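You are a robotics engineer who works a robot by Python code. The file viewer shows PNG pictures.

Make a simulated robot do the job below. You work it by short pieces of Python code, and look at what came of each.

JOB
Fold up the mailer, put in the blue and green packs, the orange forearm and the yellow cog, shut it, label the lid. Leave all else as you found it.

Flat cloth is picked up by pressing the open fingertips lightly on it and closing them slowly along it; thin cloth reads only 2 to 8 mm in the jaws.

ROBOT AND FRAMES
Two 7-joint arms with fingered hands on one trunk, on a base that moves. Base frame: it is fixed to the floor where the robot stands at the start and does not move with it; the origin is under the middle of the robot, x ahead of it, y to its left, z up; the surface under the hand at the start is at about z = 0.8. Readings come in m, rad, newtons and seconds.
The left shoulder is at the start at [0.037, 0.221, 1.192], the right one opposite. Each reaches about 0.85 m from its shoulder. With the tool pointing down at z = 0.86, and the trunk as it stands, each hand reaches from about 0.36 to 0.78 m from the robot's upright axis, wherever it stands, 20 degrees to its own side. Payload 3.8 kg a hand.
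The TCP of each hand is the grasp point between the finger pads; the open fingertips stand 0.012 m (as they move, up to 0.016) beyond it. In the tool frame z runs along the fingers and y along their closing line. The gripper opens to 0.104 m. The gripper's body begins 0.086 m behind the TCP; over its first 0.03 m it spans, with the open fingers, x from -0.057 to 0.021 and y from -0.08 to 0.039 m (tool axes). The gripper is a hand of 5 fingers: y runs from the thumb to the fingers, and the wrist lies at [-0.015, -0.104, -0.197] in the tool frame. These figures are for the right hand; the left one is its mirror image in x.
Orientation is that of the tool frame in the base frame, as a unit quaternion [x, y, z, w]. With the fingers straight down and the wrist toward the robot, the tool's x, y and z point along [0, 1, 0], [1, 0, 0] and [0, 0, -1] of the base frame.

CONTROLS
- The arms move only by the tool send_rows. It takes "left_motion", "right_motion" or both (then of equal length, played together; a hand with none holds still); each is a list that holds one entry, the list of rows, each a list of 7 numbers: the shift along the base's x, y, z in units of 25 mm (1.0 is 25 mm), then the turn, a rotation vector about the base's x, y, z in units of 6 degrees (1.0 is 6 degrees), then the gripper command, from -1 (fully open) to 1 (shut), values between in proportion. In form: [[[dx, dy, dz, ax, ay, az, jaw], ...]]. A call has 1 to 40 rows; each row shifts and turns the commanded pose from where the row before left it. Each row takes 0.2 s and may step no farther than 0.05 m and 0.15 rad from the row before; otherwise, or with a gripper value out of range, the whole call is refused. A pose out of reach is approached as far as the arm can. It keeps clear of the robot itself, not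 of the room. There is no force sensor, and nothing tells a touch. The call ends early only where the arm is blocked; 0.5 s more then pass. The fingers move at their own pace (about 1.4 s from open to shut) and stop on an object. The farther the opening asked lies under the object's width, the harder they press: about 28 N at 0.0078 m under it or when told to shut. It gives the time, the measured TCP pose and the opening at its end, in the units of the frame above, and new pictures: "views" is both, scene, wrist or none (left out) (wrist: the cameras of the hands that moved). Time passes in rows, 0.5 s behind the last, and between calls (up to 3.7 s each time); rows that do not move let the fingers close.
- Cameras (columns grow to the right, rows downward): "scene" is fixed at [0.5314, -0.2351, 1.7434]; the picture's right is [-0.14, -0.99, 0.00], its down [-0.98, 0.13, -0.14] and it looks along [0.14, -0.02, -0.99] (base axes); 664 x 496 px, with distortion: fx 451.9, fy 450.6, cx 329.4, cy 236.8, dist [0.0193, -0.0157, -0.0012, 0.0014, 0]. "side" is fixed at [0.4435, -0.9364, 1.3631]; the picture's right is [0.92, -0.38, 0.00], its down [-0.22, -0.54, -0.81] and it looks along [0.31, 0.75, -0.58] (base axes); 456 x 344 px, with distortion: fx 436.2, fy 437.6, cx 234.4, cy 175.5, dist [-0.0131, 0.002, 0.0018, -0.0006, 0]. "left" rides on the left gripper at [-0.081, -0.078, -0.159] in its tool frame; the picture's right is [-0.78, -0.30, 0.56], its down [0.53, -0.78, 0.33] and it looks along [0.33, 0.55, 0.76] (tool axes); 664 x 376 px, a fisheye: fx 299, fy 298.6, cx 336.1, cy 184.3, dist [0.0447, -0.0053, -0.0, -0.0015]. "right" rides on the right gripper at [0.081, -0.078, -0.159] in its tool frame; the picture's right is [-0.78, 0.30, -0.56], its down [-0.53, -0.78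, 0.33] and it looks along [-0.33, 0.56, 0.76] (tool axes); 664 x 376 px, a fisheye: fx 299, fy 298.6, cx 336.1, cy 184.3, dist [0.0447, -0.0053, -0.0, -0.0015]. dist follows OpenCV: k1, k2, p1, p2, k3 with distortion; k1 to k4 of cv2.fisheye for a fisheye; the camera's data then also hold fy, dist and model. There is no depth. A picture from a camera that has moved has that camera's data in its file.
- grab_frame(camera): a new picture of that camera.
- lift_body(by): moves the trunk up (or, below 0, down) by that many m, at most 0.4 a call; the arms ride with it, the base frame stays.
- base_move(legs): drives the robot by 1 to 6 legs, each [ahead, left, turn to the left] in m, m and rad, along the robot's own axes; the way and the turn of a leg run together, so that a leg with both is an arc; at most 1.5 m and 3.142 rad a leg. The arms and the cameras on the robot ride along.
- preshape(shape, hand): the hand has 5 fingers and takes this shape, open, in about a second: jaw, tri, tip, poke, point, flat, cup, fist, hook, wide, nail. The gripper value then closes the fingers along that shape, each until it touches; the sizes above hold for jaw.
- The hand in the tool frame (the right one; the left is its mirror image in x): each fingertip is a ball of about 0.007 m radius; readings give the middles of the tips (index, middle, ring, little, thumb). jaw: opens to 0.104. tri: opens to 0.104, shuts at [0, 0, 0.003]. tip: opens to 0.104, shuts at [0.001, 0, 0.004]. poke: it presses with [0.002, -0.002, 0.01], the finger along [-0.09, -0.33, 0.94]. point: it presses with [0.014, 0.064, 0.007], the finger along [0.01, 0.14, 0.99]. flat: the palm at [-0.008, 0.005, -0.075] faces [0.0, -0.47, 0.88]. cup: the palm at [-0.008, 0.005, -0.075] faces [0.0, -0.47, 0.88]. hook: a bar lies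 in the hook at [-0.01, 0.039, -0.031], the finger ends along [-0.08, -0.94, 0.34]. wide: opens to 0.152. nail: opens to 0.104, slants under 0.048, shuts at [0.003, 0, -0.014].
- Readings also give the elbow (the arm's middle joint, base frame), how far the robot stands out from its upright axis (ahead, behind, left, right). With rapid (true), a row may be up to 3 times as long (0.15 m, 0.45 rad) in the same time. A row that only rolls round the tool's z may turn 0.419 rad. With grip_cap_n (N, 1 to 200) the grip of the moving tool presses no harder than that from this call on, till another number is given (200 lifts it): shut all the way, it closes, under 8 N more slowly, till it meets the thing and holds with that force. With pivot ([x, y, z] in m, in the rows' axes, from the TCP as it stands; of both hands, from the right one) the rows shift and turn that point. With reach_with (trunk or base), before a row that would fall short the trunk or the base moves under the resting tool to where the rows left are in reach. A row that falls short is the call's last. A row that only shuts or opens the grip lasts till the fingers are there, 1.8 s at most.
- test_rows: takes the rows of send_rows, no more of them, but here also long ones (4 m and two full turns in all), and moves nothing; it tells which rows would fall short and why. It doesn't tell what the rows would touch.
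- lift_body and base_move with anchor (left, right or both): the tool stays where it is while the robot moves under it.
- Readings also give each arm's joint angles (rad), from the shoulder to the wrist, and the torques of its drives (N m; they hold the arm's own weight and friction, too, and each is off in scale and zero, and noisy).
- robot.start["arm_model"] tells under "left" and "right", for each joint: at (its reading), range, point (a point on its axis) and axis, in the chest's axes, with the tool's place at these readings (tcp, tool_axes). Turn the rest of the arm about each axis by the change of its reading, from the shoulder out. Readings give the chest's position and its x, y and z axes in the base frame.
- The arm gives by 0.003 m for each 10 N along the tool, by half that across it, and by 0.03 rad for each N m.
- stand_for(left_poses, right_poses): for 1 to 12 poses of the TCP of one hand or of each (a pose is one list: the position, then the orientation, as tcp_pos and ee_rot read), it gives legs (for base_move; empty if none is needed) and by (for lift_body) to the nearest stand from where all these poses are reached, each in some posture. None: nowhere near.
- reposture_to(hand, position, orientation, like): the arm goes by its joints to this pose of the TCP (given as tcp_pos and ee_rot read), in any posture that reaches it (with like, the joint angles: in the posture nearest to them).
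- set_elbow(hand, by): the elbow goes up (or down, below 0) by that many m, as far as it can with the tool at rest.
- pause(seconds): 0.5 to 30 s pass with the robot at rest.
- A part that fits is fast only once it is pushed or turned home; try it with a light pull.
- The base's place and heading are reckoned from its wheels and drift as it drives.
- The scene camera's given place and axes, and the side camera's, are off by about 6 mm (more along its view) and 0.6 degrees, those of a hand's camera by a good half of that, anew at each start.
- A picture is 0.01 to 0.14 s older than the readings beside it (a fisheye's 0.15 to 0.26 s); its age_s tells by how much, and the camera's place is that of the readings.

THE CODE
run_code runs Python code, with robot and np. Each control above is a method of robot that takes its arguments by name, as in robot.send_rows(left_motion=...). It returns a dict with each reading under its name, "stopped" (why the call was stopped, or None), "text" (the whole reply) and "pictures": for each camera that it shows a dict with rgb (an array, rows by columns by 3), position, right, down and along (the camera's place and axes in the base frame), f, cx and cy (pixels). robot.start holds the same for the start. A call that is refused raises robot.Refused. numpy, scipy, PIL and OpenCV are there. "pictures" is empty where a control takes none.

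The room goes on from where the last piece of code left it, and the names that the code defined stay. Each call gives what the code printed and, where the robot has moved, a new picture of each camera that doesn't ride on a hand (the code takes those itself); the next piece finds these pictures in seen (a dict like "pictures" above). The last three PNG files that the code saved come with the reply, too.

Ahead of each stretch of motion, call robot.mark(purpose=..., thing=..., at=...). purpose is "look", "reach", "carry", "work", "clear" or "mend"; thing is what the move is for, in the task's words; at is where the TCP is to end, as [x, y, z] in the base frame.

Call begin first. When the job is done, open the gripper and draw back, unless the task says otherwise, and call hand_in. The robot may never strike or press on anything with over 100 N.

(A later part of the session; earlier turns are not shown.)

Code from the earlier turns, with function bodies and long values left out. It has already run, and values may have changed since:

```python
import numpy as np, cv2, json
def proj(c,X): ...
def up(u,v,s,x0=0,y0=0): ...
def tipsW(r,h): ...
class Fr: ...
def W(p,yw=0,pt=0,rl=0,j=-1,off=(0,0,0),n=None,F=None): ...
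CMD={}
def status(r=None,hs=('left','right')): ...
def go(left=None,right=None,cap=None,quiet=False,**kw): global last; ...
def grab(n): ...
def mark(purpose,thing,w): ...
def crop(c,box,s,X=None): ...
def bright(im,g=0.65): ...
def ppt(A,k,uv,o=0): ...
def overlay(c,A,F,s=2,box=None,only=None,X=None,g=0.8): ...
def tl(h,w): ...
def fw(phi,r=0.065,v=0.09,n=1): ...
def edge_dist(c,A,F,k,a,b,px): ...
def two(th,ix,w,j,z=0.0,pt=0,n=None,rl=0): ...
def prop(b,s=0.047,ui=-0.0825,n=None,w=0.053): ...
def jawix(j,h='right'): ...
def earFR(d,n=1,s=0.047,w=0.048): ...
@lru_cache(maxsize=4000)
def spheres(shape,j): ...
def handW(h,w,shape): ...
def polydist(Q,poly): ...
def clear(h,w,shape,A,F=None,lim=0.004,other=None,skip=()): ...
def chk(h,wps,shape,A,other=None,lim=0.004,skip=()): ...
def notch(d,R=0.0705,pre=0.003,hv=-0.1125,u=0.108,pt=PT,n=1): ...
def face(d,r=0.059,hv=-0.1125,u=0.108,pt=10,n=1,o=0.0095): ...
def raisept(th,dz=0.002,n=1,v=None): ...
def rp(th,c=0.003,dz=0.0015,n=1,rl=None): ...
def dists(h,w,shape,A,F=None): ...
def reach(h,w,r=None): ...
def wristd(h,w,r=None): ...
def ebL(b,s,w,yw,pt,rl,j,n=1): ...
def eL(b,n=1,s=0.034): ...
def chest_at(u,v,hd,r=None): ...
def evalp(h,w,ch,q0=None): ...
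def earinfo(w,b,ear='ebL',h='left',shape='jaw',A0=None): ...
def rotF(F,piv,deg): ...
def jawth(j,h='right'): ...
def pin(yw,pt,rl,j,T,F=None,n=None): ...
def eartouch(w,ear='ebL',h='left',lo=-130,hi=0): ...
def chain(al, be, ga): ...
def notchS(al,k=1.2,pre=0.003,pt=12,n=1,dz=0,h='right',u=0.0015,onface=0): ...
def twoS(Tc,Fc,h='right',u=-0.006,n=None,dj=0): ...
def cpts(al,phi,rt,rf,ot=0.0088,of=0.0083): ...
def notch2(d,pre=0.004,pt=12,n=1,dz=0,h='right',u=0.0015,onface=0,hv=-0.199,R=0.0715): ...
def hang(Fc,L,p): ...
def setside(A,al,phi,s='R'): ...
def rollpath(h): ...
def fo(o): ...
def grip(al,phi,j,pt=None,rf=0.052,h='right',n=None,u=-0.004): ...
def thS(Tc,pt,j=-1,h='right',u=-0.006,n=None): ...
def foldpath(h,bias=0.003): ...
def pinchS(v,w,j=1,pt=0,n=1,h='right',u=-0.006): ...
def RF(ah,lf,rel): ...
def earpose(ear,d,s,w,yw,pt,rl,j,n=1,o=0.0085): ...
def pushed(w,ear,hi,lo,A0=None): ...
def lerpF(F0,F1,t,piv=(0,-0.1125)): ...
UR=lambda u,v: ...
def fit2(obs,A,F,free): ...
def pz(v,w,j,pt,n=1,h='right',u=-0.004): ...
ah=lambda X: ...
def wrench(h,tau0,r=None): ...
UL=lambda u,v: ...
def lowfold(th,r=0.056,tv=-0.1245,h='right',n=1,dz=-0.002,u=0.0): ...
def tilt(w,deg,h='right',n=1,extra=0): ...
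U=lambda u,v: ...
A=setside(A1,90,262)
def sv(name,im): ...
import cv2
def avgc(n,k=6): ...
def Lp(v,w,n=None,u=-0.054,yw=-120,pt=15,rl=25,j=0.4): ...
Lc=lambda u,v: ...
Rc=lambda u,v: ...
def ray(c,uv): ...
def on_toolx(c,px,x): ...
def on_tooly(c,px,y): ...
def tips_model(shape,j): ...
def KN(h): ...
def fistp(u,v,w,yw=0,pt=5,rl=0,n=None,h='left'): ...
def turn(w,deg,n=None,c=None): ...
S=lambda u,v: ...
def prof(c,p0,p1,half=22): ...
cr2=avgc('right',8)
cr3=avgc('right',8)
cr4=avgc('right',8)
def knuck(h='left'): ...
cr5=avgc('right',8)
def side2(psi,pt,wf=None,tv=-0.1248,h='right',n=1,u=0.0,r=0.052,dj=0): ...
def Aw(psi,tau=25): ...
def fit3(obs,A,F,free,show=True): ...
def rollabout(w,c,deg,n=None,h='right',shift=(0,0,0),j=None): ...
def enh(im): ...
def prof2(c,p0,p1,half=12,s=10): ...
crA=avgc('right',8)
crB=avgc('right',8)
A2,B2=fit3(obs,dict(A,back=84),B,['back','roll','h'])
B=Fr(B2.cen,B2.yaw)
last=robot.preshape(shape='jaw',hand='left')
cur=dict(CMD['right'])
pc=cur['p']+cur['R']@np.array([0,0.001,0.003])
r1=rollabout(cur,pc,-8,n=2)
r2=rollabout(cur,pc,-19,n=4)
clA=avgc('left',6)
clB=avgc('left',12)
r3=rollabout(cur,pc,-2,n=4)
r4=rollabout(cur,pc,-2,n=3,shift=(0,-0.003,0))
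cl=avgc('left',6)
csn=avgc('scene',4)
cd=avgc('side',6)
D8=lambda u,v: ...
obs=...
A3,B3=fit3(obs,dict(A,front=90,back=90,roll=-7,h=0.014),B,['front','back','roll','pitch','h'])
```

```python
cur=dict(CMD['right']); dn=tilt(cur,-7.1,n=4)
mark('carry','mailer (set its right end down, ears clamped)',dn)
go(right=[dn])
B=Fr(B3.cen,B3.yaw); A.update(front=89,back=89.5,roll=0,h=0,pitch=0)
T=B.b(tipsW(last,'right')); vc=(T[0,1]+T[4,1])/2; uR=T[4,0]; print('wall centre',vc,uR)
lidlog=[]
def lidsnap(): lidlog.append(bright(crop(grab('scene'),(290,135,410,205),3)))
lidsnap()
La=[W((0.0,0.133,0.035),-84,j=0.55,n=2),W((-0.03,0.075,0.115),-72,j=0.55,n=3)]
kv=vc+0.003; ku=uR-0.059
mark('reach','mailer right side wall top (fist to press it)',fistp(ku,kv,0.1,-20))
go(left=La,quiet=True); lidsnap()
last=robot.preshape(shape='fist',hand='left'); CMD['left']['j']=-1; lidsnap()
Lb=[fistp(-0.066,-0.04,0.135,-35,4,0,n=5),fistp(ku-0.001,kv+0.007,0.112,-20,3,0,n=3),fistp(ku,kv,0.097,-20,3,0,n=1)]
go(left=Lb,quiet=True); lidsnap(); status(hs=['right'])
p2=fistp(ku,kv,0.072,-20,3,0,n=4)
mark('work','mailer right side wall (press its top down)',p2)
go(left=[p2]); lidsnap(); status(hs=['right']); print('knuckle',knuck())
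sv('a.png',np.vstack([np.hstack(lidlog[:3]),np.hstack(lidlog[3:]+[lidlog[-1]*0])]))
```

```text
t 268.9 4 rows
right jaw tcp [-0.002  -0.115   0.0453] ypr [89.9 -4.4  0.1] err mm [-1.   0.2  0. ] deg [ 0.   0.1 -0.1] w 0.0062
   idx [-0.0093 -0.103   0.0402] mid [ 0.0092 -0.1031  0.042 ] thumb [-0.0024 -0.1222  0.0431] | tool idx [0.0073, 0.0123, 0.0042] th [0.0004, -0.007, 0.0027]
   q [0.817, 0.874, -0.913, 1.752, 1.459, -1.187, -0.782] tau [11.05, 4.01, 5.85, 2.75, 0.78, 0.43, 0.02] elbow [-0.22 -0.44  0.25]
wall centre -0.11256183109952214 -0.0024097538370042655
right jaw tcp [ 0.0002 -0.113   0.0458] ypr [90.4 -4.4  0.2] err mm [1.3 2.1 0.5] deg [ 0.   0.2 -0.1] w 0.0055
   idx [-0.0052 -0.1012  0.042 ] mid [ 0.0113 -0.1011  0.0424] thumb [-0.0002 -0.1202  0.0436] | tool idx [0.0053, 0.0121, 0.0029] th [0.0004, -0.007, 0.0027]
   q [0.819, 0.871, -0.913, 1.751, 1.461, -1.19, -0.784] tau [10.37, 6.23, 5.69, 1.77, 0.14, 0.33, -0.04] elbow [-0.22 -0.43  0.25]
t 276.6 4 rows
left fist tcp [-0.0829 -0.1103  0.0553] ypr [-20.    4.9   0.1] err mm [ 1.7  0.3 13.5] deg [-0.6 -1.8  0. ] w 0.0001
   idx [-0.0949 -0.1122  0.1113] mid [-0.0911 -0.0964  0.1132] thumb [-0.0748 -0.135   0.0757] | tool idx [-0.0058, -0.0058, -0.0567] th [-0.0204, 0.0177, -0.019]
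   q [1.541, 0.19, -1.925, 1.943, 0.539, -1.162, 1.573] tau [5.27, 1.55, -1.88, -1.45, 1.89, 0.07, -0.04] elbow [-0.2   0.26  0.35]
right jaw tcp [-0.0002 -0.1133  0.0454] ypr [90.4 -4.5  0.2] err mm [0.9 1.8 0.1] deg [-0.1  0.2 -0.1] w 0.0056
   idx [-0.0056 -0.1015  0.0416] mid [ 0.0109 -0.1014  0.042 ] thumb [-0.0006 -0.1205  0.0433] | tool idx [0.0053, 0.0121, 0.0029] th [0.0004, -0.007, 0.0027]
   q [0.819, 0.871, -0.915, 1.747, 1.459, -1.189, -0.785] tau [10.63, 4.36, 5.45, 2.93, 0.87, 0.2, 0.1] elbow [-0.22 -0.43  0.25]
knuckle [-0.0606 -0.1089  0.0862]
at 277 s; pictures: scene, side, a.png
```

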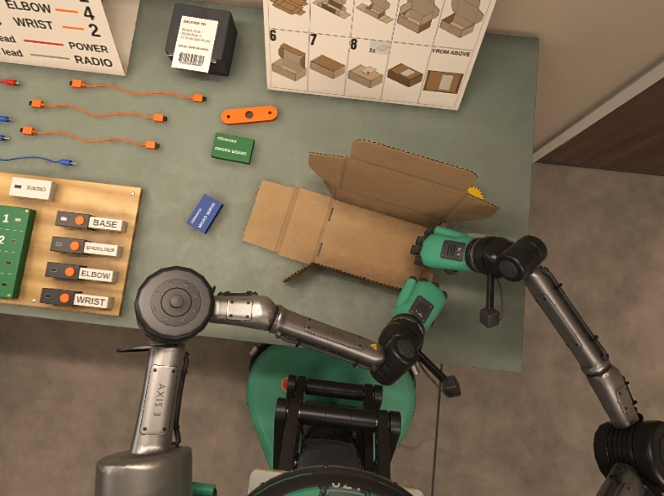

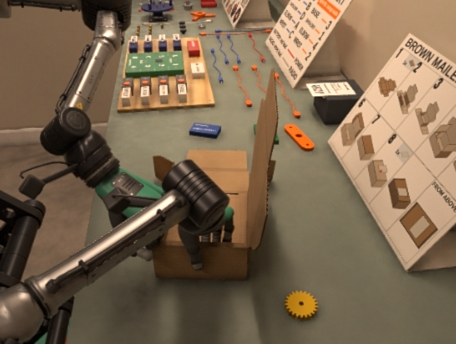

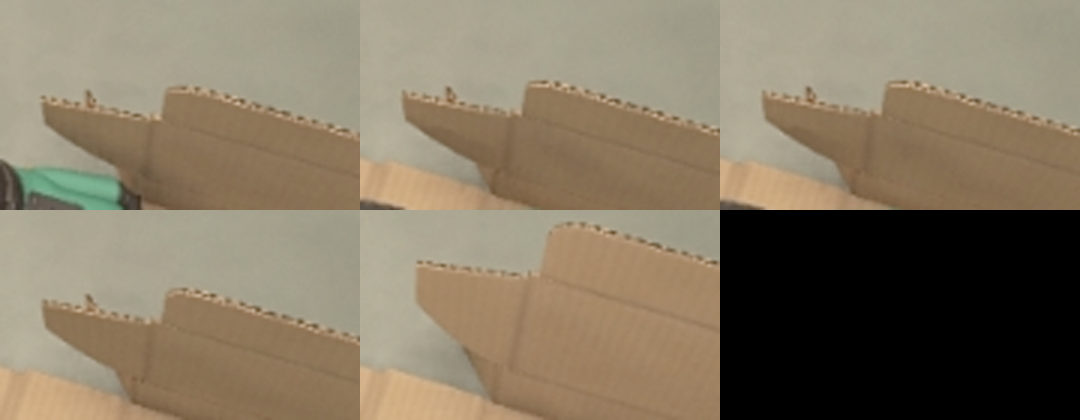

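```python
cl=avgc('left',6); cr=avgc('right',8); csn=avgc('scene',6); cd=avgc('side',8)
sv('b.png',bright(crop(cd,(135,205,275,290),8)))
sv('a.png',bright(crop(csn,(230,110,530,330),4)))
sv('c.png',cv2.resize(bright(cr['rgb']),None,fx=2,fy=2,interpolation=cv2.INTER_CUBIC))
```

```text
at 277 s; pictures: b.png, a.png, c.png
```

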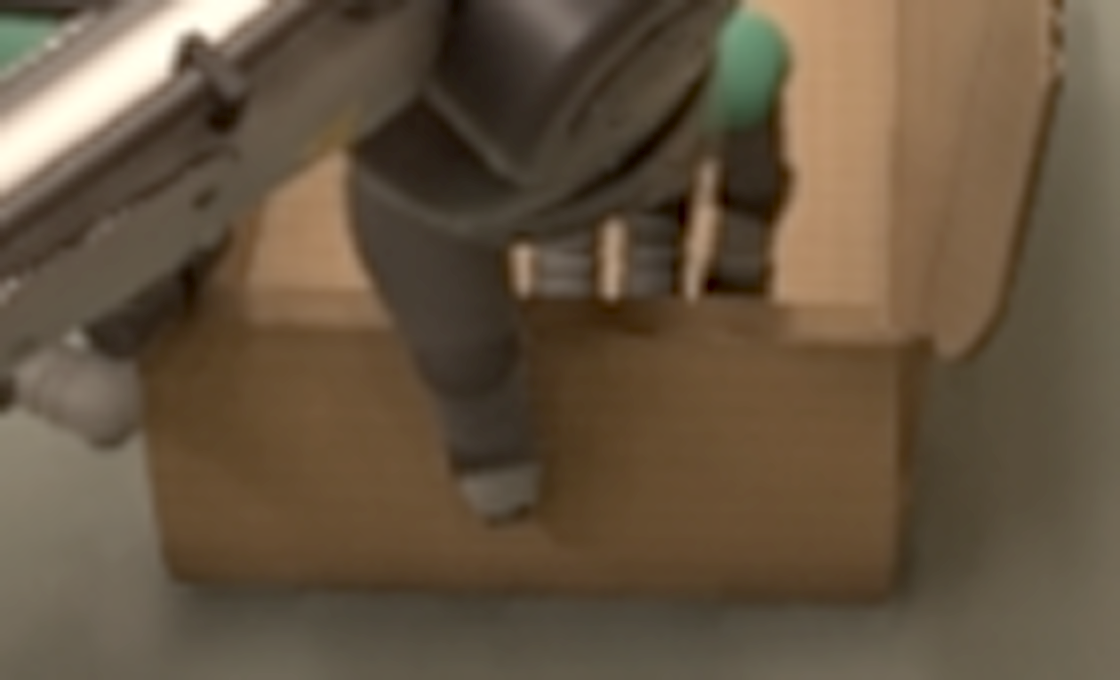

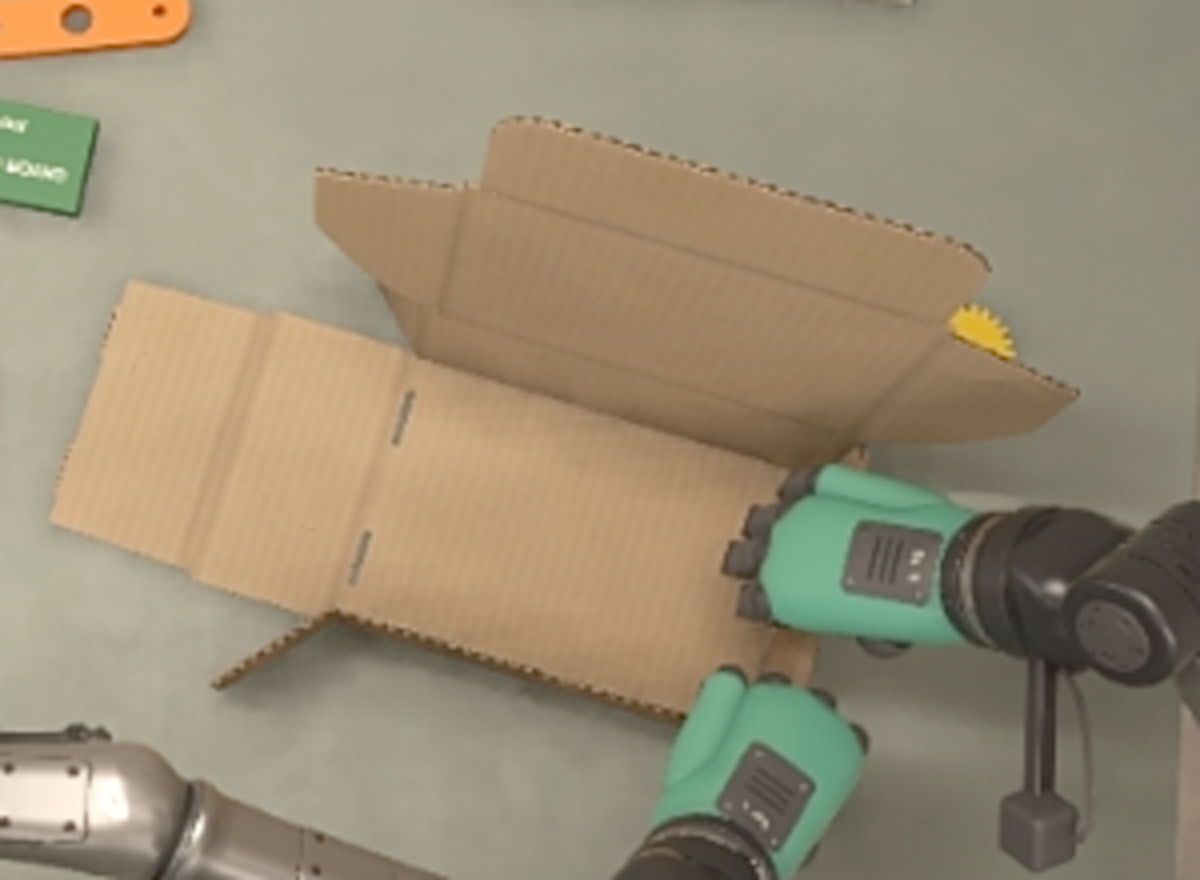

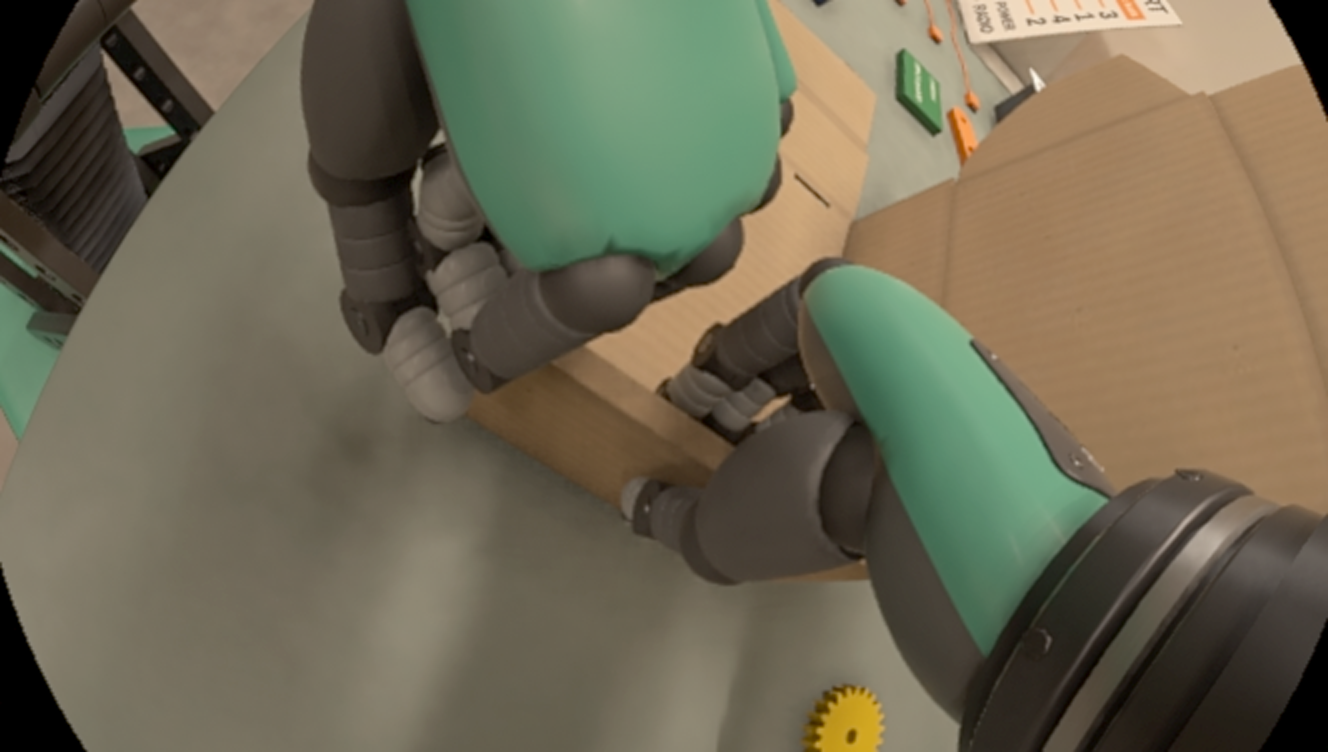

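```python
def stripw(c,F,us=(-0.036,-0.024),show=False):
    # rectify onto plane w=0.0757, sample v; returns outer edge v, silhouette v (on that plane), elevation
    vs=np.arange(-0.128,-0.095,0.0001); U=np.linspace(us[0],us[1],30)
    P=np.array([[u,v,0.0757] for v in vs for u in U]); uv=proj(c,(F.R@P.T).T+F.w((0,0,0))).astype(np.float32).reshape(len(vs),len(U),2)
    im=cv2.remap(c['rgb'].astype(np.float32),uv[...,0],uv[...,1],cv2.INTER_CUBIC).mean((1,2))
    d=F.R.T@(c['position']-F.w((np.mean(us),-0.113,0.0757))); el=np.arctan2(d[2],-d[1])
    g=np.gradient(cv2.GaussianBlur(im[:,None],(1,0),0.01,sigmaY=3).ravel()); 
    from scipy.signal import find_peaks
    pk,_=find_peaks(g,height=g.max()*0.25,distance=30)
    return vs[pk].round(4),g[pk].round(2),round(np.degrees(el),1),(np.diff(vs[pk])*np.sin(el)*1000).round(2)
Bold=Fr(np.array([0.6242,-0.3299]),np.radians(-22.82))
print('now',stripw(cr,B),stripw(cr,B,(-0.03,-0.018)))
print('crA (free, high pinch)',stripw(crA,Fr(B2.cen,B2.yaw))); print('crB (33 N)',stripw(crB,Fr(B2.cen,B2.yaw)))
print('cr2 (23 N)',stripw(cr2,Bold)); print('cr3 (40 N)',stripw(cr3,Bold))
B45=Fr(np.array([0.6225,-0.3422]),np.radians(-23.0))
print('cr4 (free)',stripw(cr4,B45)); print('cr5 (30 N, foot free)',stripw(cr5,B45))
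```

```text
now (array([-0.1179, -0.1087, -0.1021]), array([1.97, 1.31, 0.71], dtype=float32), np.float64(62.7), array([8.18, 5.87])) (array([-0.118 , -0.1058, -0.1019, -0.097 ]), array([1.5 , 0.55, 0.82, 0.38], dtype=float32), np.float64(62.7), array([10.85,  3.47,  4.36]))
crA (free, high pinch) (array([-0.1168, -0.1075]), array([1.91, 2.34], dtype=float32), np.float64(65.3), array([8.45]))
crB (33 N) (array([-0.1186, -0.1095]), array([1.82, 1.91], dtype=float32), np.float64(65.2), array([8.26]))
cr2 (23 N) (array([-0.1172, -0.107 ]), array([1.66, 2.43], dtype=float32), np.float64(53.7), array([8.22]))
cr3 (40 N) (array([-0.1171, -0.1072]), array([1.64, 1.82], dtype=float32), np.float64(54.3), array([8.04]))
cr4 (free) (array([-0.1187, -0.11  , -0.1027, -0.0967]), array([2.27, 0.76, 0.74, 0.74], dtype=float32), np.float64(58.2), array([7.39, 6.2 , 5.1 ]))
cr5 (30 N, foot free) (array([-0.1206, -0.1044, -0.0985]), array([1.55, 0.91, 0.76], dtype=float32), np.float64(58.0), array([13.74,  5.  ]))
at 277 s; pictures: none, as the robot has not moved
```

```python
w=dict(CMD['right'],n=3)
mark('work','mailer right side wall (ease the squeeze while its top is pressed)',w)
go(right=[w],cap=4); status(hs=['left']); print('knuckle',knuck())
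cr_b=avgc('right',12); csn=avgc('scene',6); cd=avgc('side',8)
print(stripw(cr,B),stripw(cr_b,B))
sv('b.png',bright(crop(cd,(135,205,275,290),8)))
```

```text
t 277.7 3 rows
right jaw tcp [-0.0007 -0.1141  0.0441] ypr [90.3 -4.5  0.2] err mm [ 0.4  1.1 -1.2] deg [-0.1  0.2 -0.2] w 0.0054
   idx [-0.0051 -0.1025  0.0392] mid [ 0.0099 -0.1017  0.0383] thumb [-0.0001 -0.1227  0.0416] | tool idx [0.0044, 0.0119, 0.004] th [-0.0005, -0.0084, 0.0032]
   q [0.819, 0.871, -0.915, 1.749, 1.457, -1.19, -0.784] tau [10.5, 4.9, 5.57, 3.14, 0.96, 0.31, 0.07] elbow [-0.22 -0.43  0.25]
left fist tcp [-0.0821 -0.1102  0.0547] ypr [-20.   5.   0.] err mm [ 2.5  0.5 12.9] deg [-0.7 -1.9  0. ] w 0.0001
   idx [-0.0942 -0.112   0.1107] mid [-0.0906 -0.0962  0.1124] thumb [-0.0741 -0.1348  0.0752] | tool idx [-0.0058, -0.0058, -0.0567] th [-0.0204, 0.0177, -0.019]
   q [1.541, 0.19, -1.927, 1.944, 0.534, -1.164, 1.576] tau [5.01, 1.15, -1.35, -2.37, 1.37, -0.18, 0.05] elbow [-0.2   0.26  0.35]
knuckle [-0.0599 -0.1087  0.0856]
(array([-0.1179, -0.1087, -0.1021]), array([1.97, 1.31, 0.71], dtype=float32), np.float64(62.7), array([8.18, 5.87])) (array([-0.1186, -0.1096, -0.1018]), array([1.94, 0.6 , 0.91], dtype=float32), np.float64(62.8), array([8.01, 6.94]))
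at 278 s; pictures: scene, side, b.png
```

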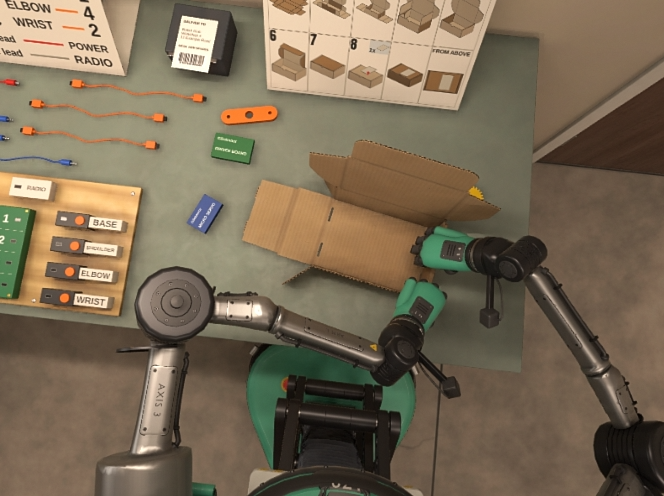

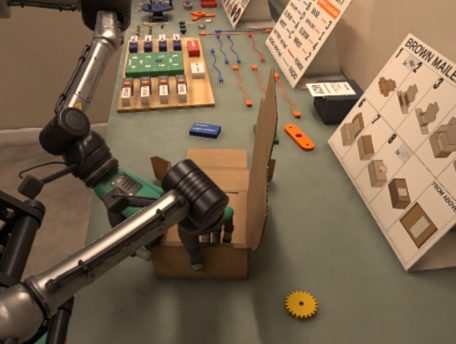

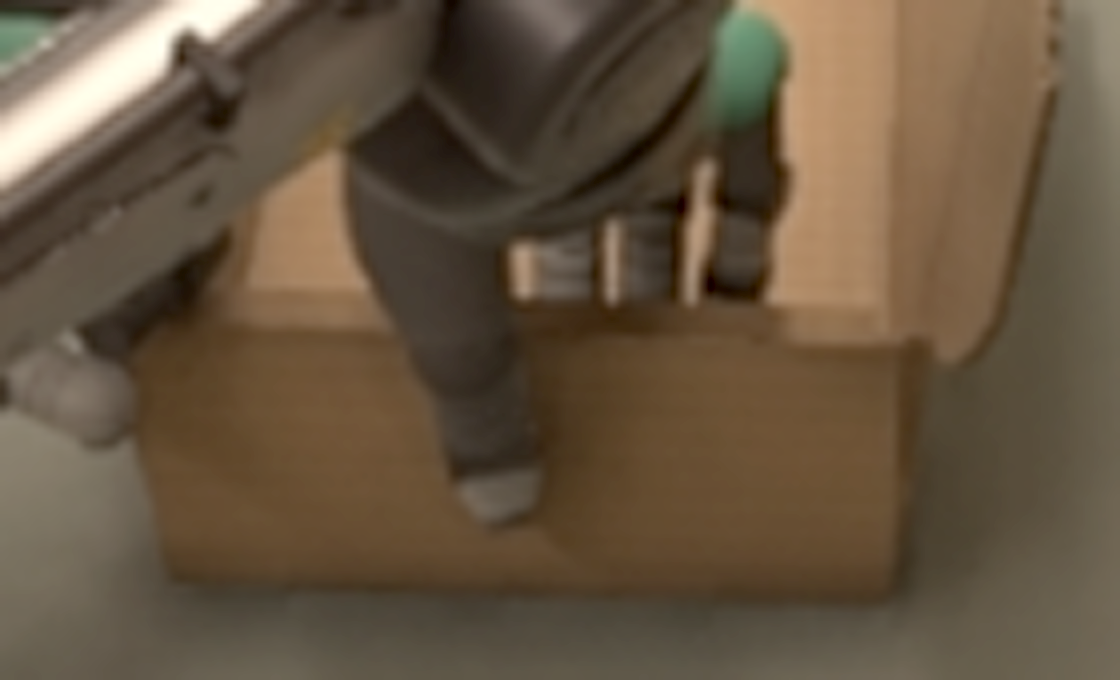

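```python
p3=fistp(ku,kv,0.067,-20,2,0,n=3)
mark('work','mailer right side wall (press its top down)',p3)
go(left=[p3]); print('knuckle',knuck())
cr_c=avgc('right',12); csA=avgc('scene',8); print(stripw(cr_c,B,(-0.034,-0.026)),stripw(cr_b,B,(-0.034,-0.026)),stripw(cr,B,(-0.034,-0.026)))
go(right=[dict(CMD['right'],j=0.7,n=1),dict(CMD['right'],j=0.7,n=1)]); print('knuckle',knuck())
csB=avgc('scene',8); cr_d=avgc('right',12); print(stripw(cr_d,B,(-0.034,-0.026)))
sv('a.png',np.hstack([enh(crop(c,(405,255,445,290),15)) for c in (csA,csB)]))
```

```text
t 278.9 3 rows
left fist tcp [-0.0829 -0.1114  0.0537] ypr [-20.1   4.6   0.2] err mm [ 2.3 -0.9 16.5] deg [-0.7 -2.5 -0.1] w 0.0001
   idx [-0.0946 -0.1135  0.1097] mid [-0.0909 -0.0991  0.1105] thumb [-0.0748 -0.1362  0.074 ] | tool idx [-0.0058, -0.0058, -0.0567] th [-0.0204, 0.0177, -0.019]
   q [1.539, 0.185, -1.923, 1.936, 0.546, -1.164, 1.566] tau [2.94, 1.13, -4.12, -2.89, 2.15, -0.08, 0.0] elbow [-0.19  0.26  0.35]
knuckle [-0.0605 -0.1102  0.0845]
(array([-0.1175, -0.1083, -0.1039]), array([1.97, 1.5 , 0.52], dtype=float32), np.float64(63.5), array([8.23, 3.94])) (array([-0.1186, -0.1095, -0.1025]), array([2.07, 1.18, 0.53], dtype=float32), np.float64(62.8), array([8.1 , 6.23])) (array([-0.1179, -0.1086]), array([2.09, 2.04], dtype=float32), np.float64(62.7), array([8.27]))
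t 281.0 2 rows
right jaw tcp [-0.0031 -0.1157  0.0465] ypr [90.4 -4.5  0.1] err mm [-2.  -0.6  1.2] deg [-0.1  0.1 -0.1] w 0.013
   idx [-0.009  -0.1016  0.0409] mid [ 0.0079 -0.1011  0.0413] thumb [-0.003  -0.1309  0.0441] | tool idx [0.0058, 0.0146, 0.0045] th [0.0, -0.0149, 0.0036]
   q [0.815, 0.878, -0.911, 1.752, 1.463, -1.189, -0.785] tau [11.07, 5.79, 6.5, 2.17, 0.4, 0.43, -0.07] elbow [-0.22 -0.44  0.25]
knuckle [-0.0601 -0.1101  0.0843]
(array([-0.1174, -0.1084, -0.1047]), array([1.97, 1.25, 0.54], dtype=float32), np.float64(63.2), array([8.03, 3.3 ]))
at 281 s; pictures: scene, side, a.png
```

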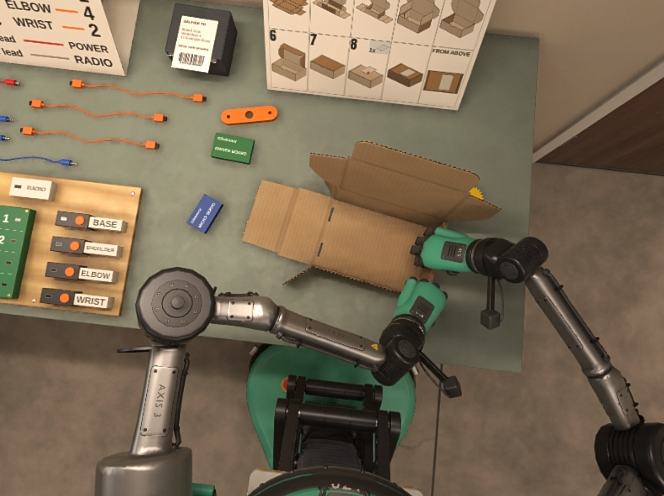

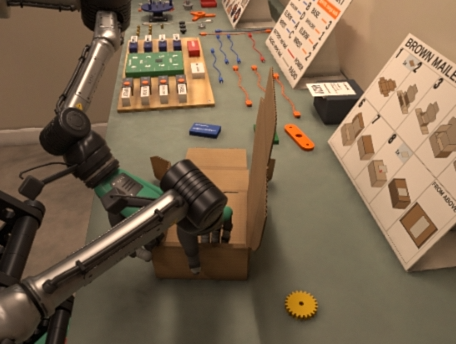

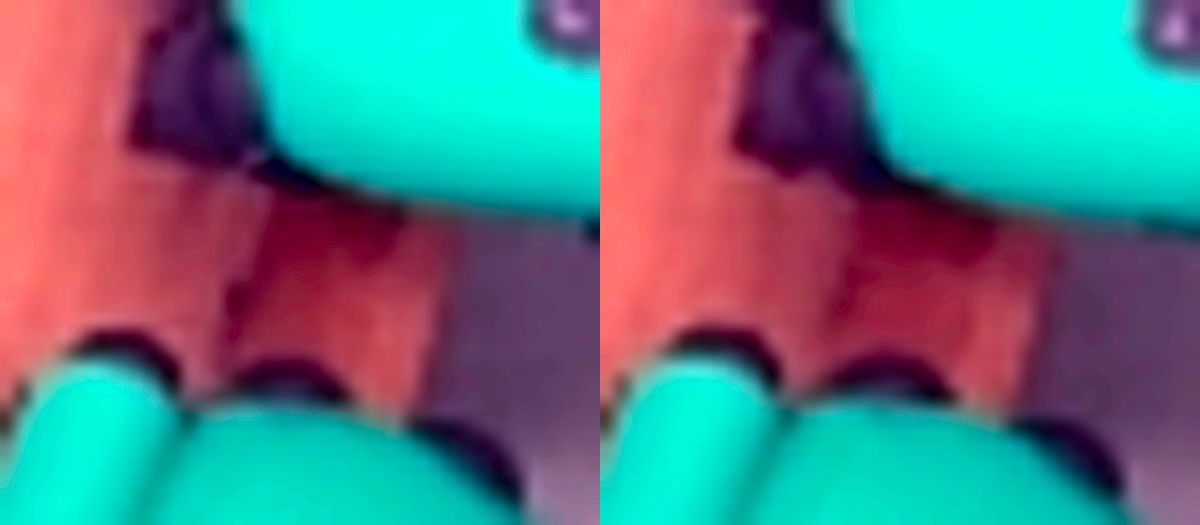

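```python
w=dict(CMD['right'],j=0.55,n=2,p=CMD['right']['p']+B.R[:,1]*0.003)
go(right=[w,dict(w,n=1)]); print('knuckle',knuck())
csC=avgc('scene',8); cr_e=avgc('right',12); print(stripw(cr_e,B,(-0.034,-0.026)))
sv('a.png',np.hstack([bright(crop(c,(405,255,445,290),11)) for c in (csA,csB,csC)]))
sv('b.png',np.hstack([bright(crop(c,(270,140,400,270),5)) for c in (cr_d,cr_e)]))
```

```text
t 281.8 3 rows
right jaw tcp [-0.0009 -0.1142  0.0455] ypr [90.4 -4.5  0.1] err mm [ 0.1 -2.1  0.2] deg [-0.1  0.1 -0.1] w 0.0244
   idx [-0.0074 -0.0952  0.0407] mid [ 0.0097 -0.0951  0.0402] thumb [-0.0002 -0.1335  0.044 ] | tool idx [0.0063, 0.0194, 0.0033] th [-0.0006, -0.0191, 0.003]
   q [0.819, 0.869, -0.913, 1.751, 1.457, -1.19, -0.78] tau [11.09, 5.38, 6.44, 2.46, 0.45, 0.55, -0.04] elbow [-0.22 -0.43  0.25]
knuckle [-0.06   -0.11    0.0843]
(array([-0.1184, -0.1092]), array([2.07, 1.03], dtype=float32), np.float64(63.8), array([8.25]))
at 282 s; pictures: scene, side, a.png, b.png
```

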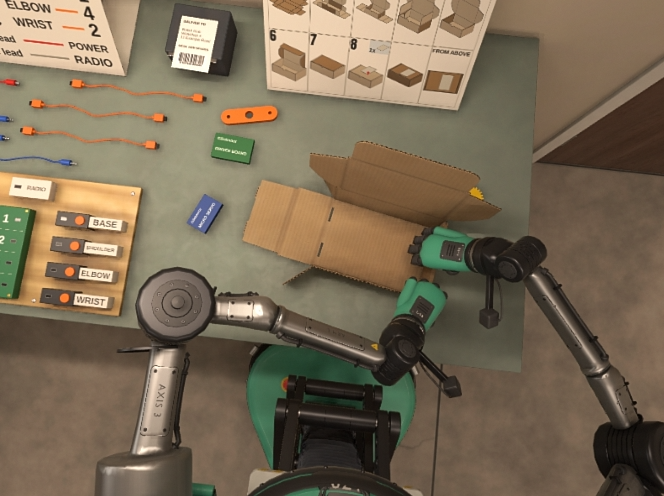

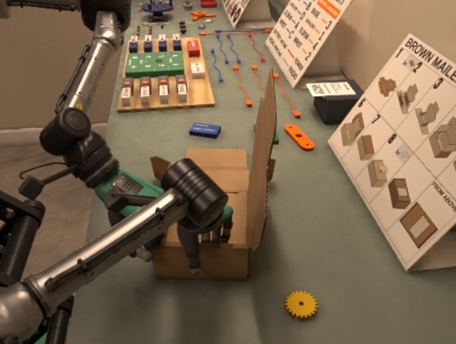

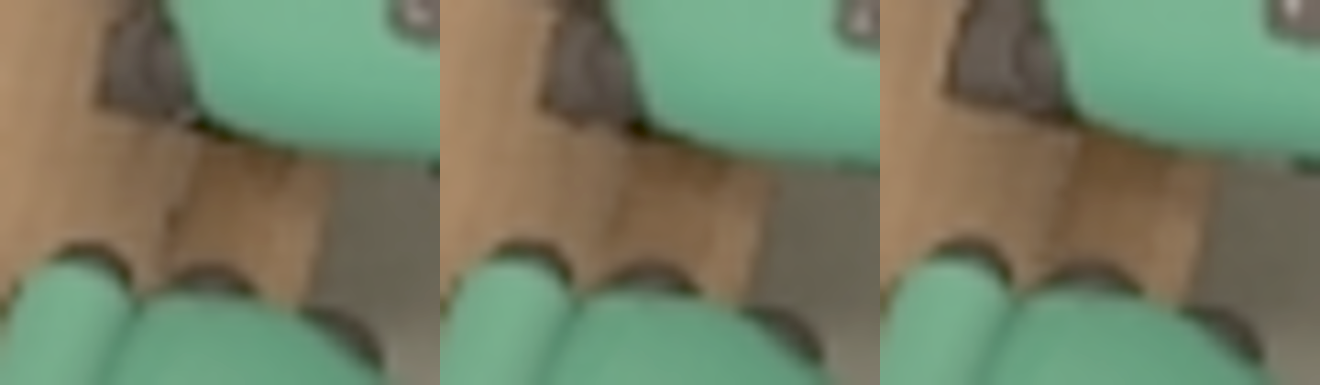

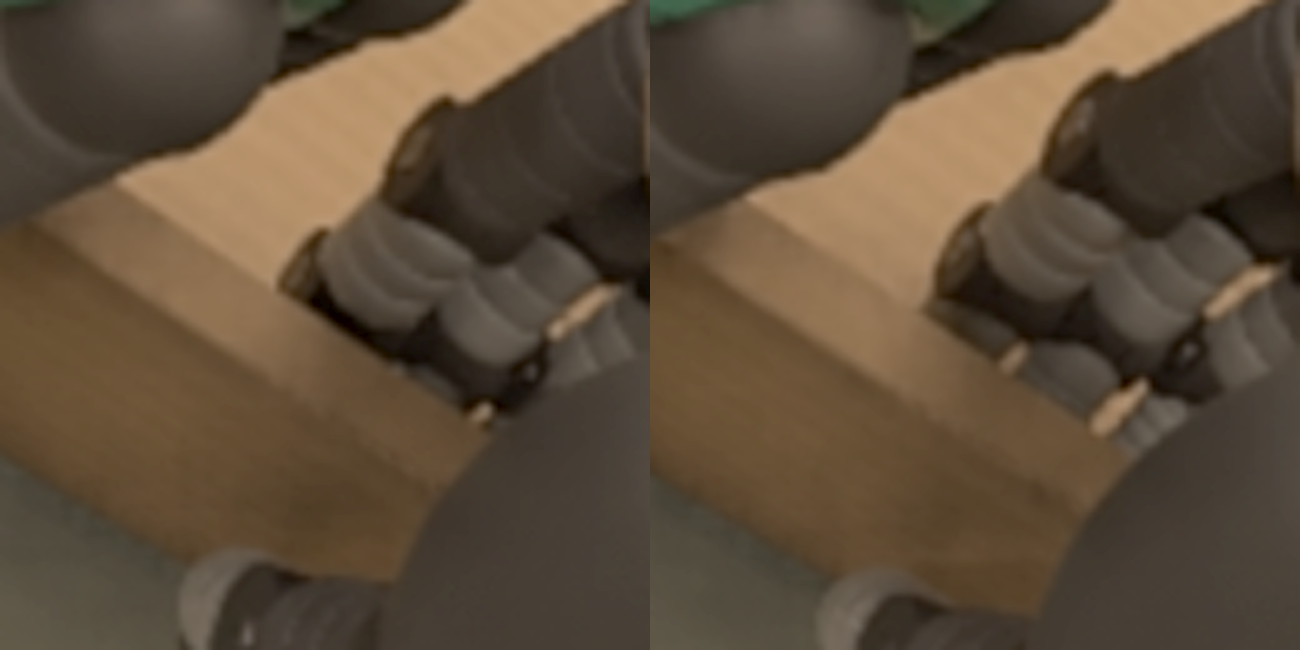

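```python
p4=fistp(ku-0.001,kv,0.094,-20,2,0,n=4)
mark('work','mailer right side wall (ease off to check that the tabs hold)',p4)
go(left=[p4]); print('knuckle',knuck())
csD=avgc('scene',8); cr_f=avgc('right',12); print(stripw(cr_f,B,(-0.034,-0.026)))
sv('a.png',np.hstack([bright(crop(c,(405,255,445,290),15)) for c in (csC,csD)]))
sv('b.png',np.hstack([bright(crop(c,(270,140,400,270),5)) for c in (cr_e,cr_f)]))
```

```text
t 283.1 4 rows
left fist tcp [-0.0857 -0.1097  0.0662] ypr [-20.1   2.3   0. ] err mm [0.4 0.8 2. ] deg [-0.  -0.3 -0.1] w 0.0001
   idx [-0.0953 -0.1124  0.1226] mid [-0.0911 -0.0977  0.1229] thumb [-0.0768 -0.1347  0.0859] | tool idx [-0.0058, -0.0058, -0.0567] th [-0.0204, 0.0177, -0.019]
   q [1.58, 0.194, -1.901, 1.958, 0.632, -1.173, 1.539] tau [12.99, 0.57, 7.45, -0.61, -0.75, -0.09, 0.04] elbow [-0.19  0.26  0.36]
knuckle [-0.0621 -0.1088  0.0961]
(array([-0.1181, -0.1089]), array([2.15, 1.37], dtype=float32), np.float64(63.0), array([8.2]))
at 283 s; pictures: scene, side, a.png, b.png
```

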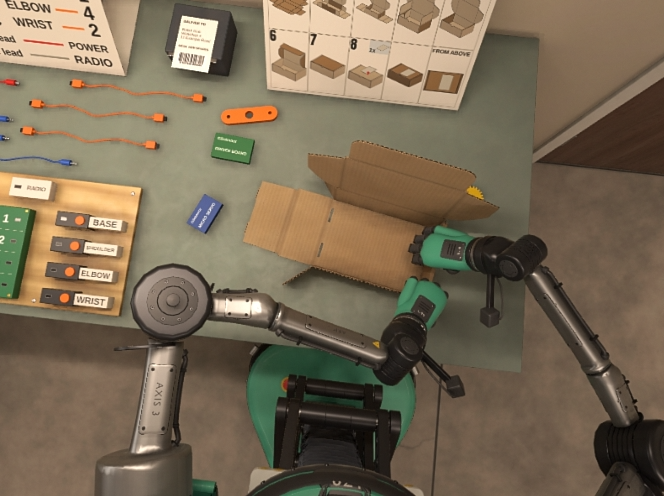

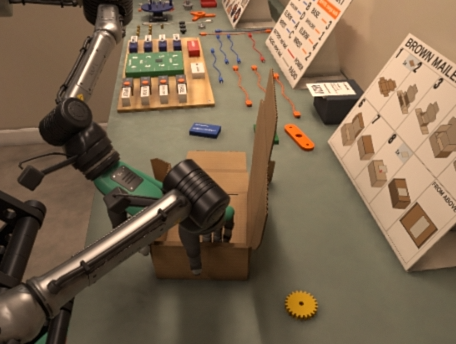

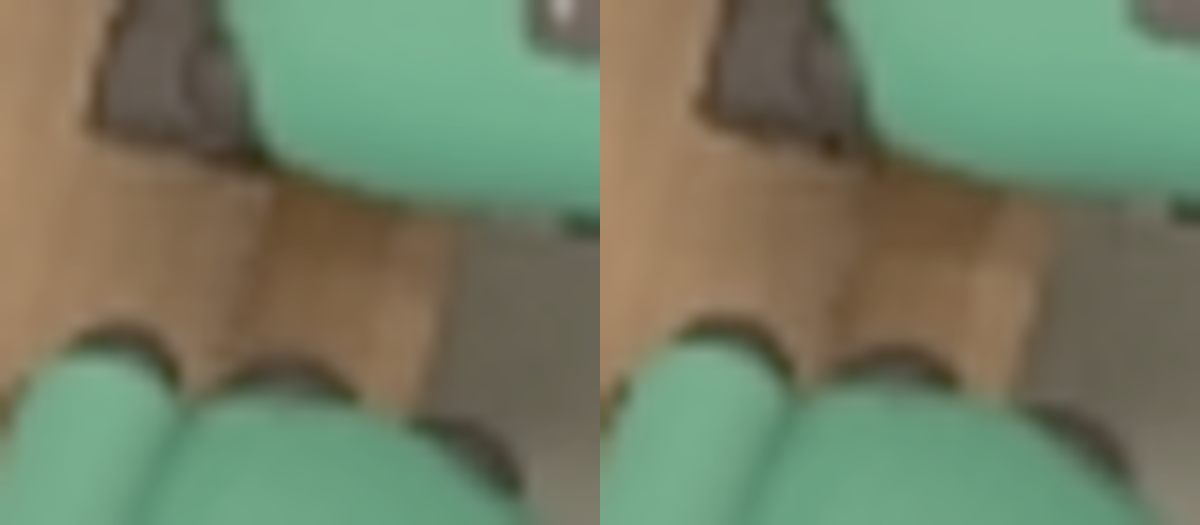

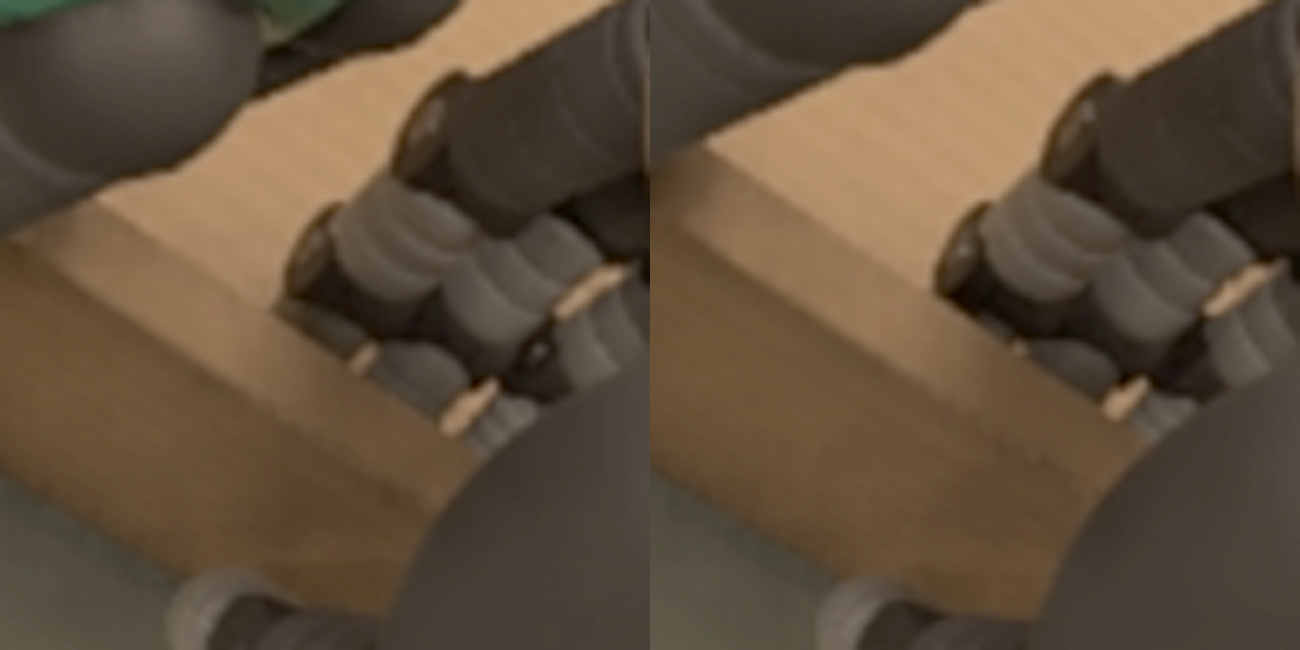

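```python
A.update(front=83.3,back=83.0,oR=90,sR=90,iR=90)
Lp1=[fistp(-0.07,-0.06,0.135,-35,4,0,n=3),fistp(-0.03,0.07,0.15,-68,5,0,n=5)]
mark('reach','mailer left back ear',B.w((0.168,0.205,0.04)))
go(left=Lp1,quiet=True)
last=robot.preshape(shape='jaw',hand='left'); CMD['left']['j']=-1
cl=avgc('left',16); csn=avgc('scene',6); cd=avgc('side',6); cr=avgc('right',6)
uv=proj(cl,B.w((-0.02,-0.11,0.035)))[0].astype(int); print(uv)
sv('a.png',bright(crop(cl,(max(uv[0]-70,0),max(uv[1]-60,0),uv[0]+70,uv[1]+60),8)))
sv('b.png',bright(crop(csn,(230,110,530,330),4)))
```

```text
[372 101]
at 289 s; pictures: scene, side, a.png, b.png
```

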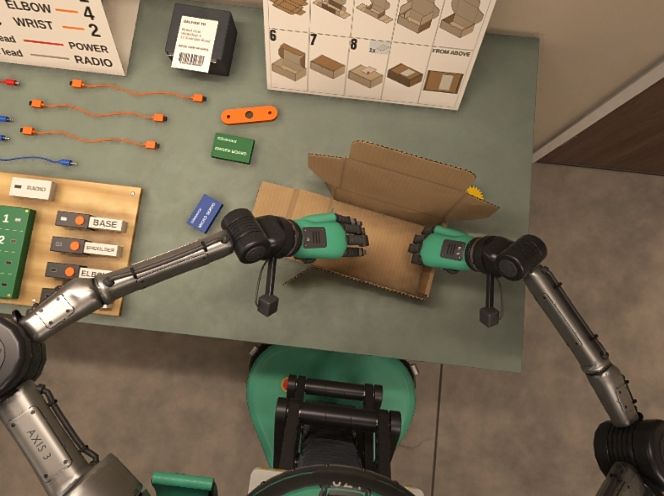

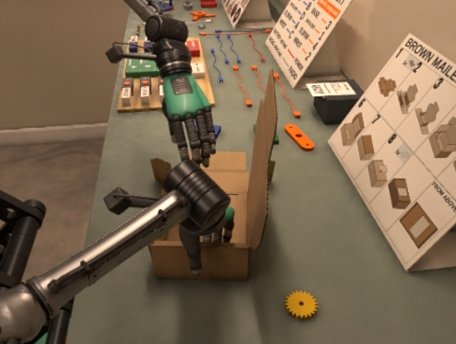

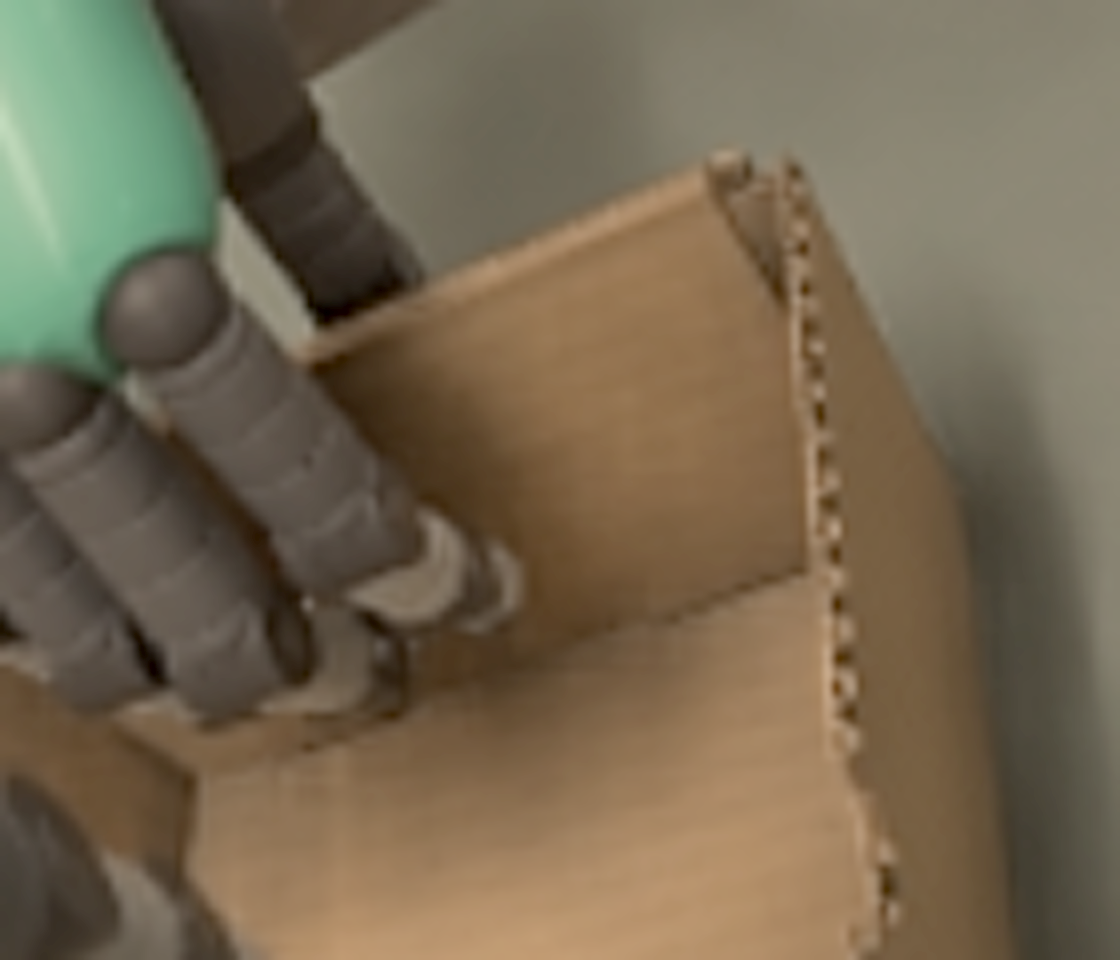

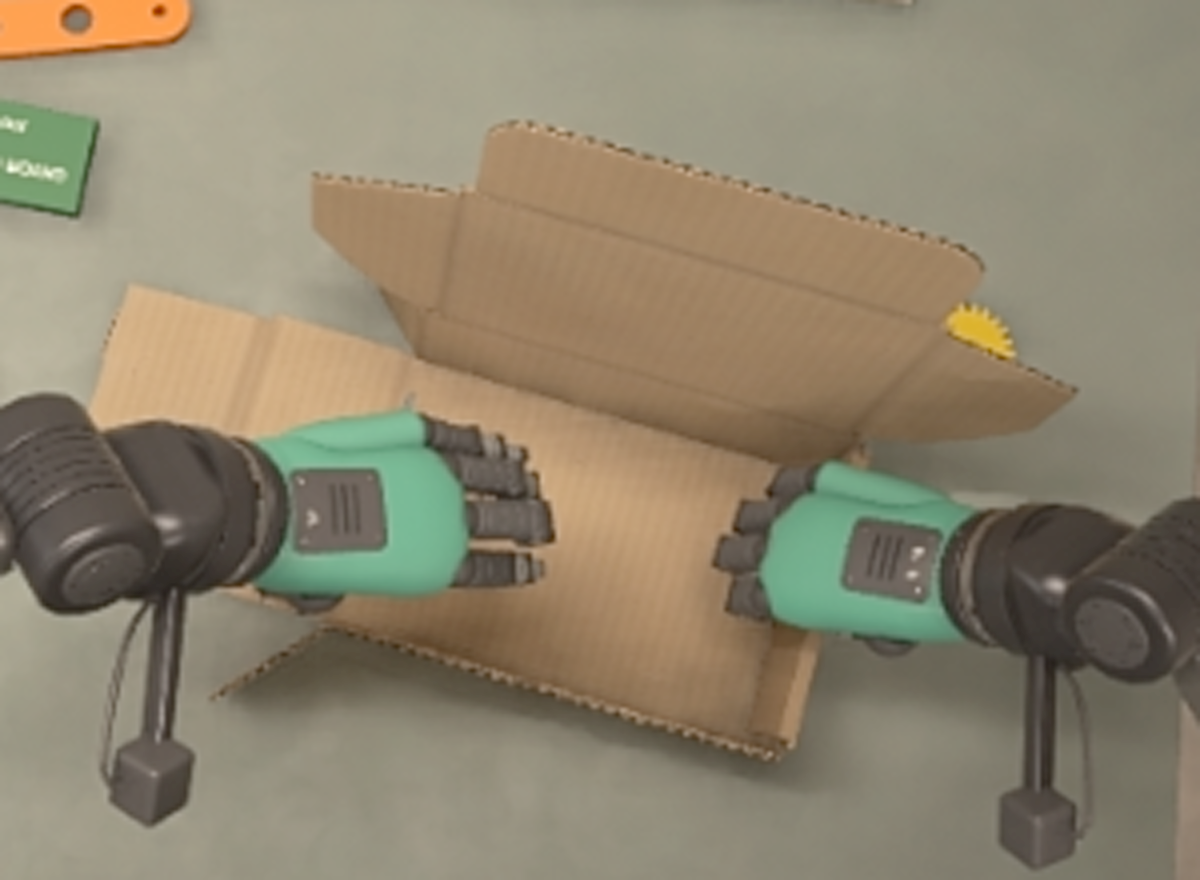

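```python
obs=[(csn,'dL',(0.286,0.1045),S(462,191)),(csn,'dR',(0.286,-0.1045),S(947,331)),(csn,'dL',(0.2645,0.17),S(313,175)),(csn,'dR',(0.2645,-0.17),S(1076,389)),
(csn,'iL',(0.068,0.2705),S(130,285)),(csn,'oL',(0.0755,0.191),S(278,317)),(csn,'front',(-0.149,0.1125),S(329,628)),(csn,'front',(-0.149,-0.1125),S(777,761)),(csn,'oR',(-0.0755,-0.191),S(790,750)),(csn,'efL',(-0.131,0.182),S(213,698))]
sv('a.png',np.vstack([overlay(c,A,B,1.8) for c in (cl,cr)]))
A2,B2=fit3(obs,A,B,['front','back','efL'])
sv('b.png',overlay(cd,A2,B2,4.5,(110,60,320,300)))
print(last['robot x, y, heading'],last['chest position']); status()
```

```text
cen [ 0.6276 -0.3461] yaw -24.22 {'front': 83.6, 'back': 82.7, 'efL': -48.1} res [-0.1  0.3 -0.6 -0.2 -0.1 -0.8  0.4  0.4  0.5  0.5 -0.1 -0.5 -0.3 -0.3  0.8  0.   0.4  0.  -0.7  0.4]
[0.1729, -0.1917, -0.251] [0.1728, -0.1917, 1.1972]
left jaw tcp [-0.0455  0.0862  0.1216] ypr [-68.1   5.   -0.1] err mm [0.4 0.7 2.5] deg [-0.1  0.1 -0.1] w 0.0941
   idx [-0.03    0.0319  0.1235] mid [-0.0146  0.039   0.1224] thumb [-0.0698  0.1372  0.1137] | tool idx [-0.0058, 0.0561, 0.0031] th [-0.0035, -0.0568, 0.0029]
   q [1.798, 0.878, -1.974, 1.911, 1.963, -0.593, -0.604] tau [13.31, 1.04, 7.35, -1.08, 0.17, 0.66, 0.08] elbow [-0.31  0.42  0.41]
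right jaw tcp [-0.0006 -0.1133  0.0447] ypr [90.4 -4.4  0.2] err mm [ 0.5 -1.1 -0.6] deg [ 0.   0.2 -0.1] w 0.024
   idx [-0.007  -0.0942  0.04  ] mid [ 0.0101 -0.0942  0.0394] thumb [-0.0004 -0.1339  0.0437] | tool idx [0.0063, 0.0194, 0.0033] th [-0.0001, -0.0205, 0.0026]
   q [0.819, 0.869, -0.915, 1.749, 1.457, -1.189, -0.782] tau [11.38, 5.22, 6.35, 2.37, 0.45, 0.49, -0.03] elbow [-0.22 -0.43  0.25]
at 289 s; pictures: a.png, b.png
```

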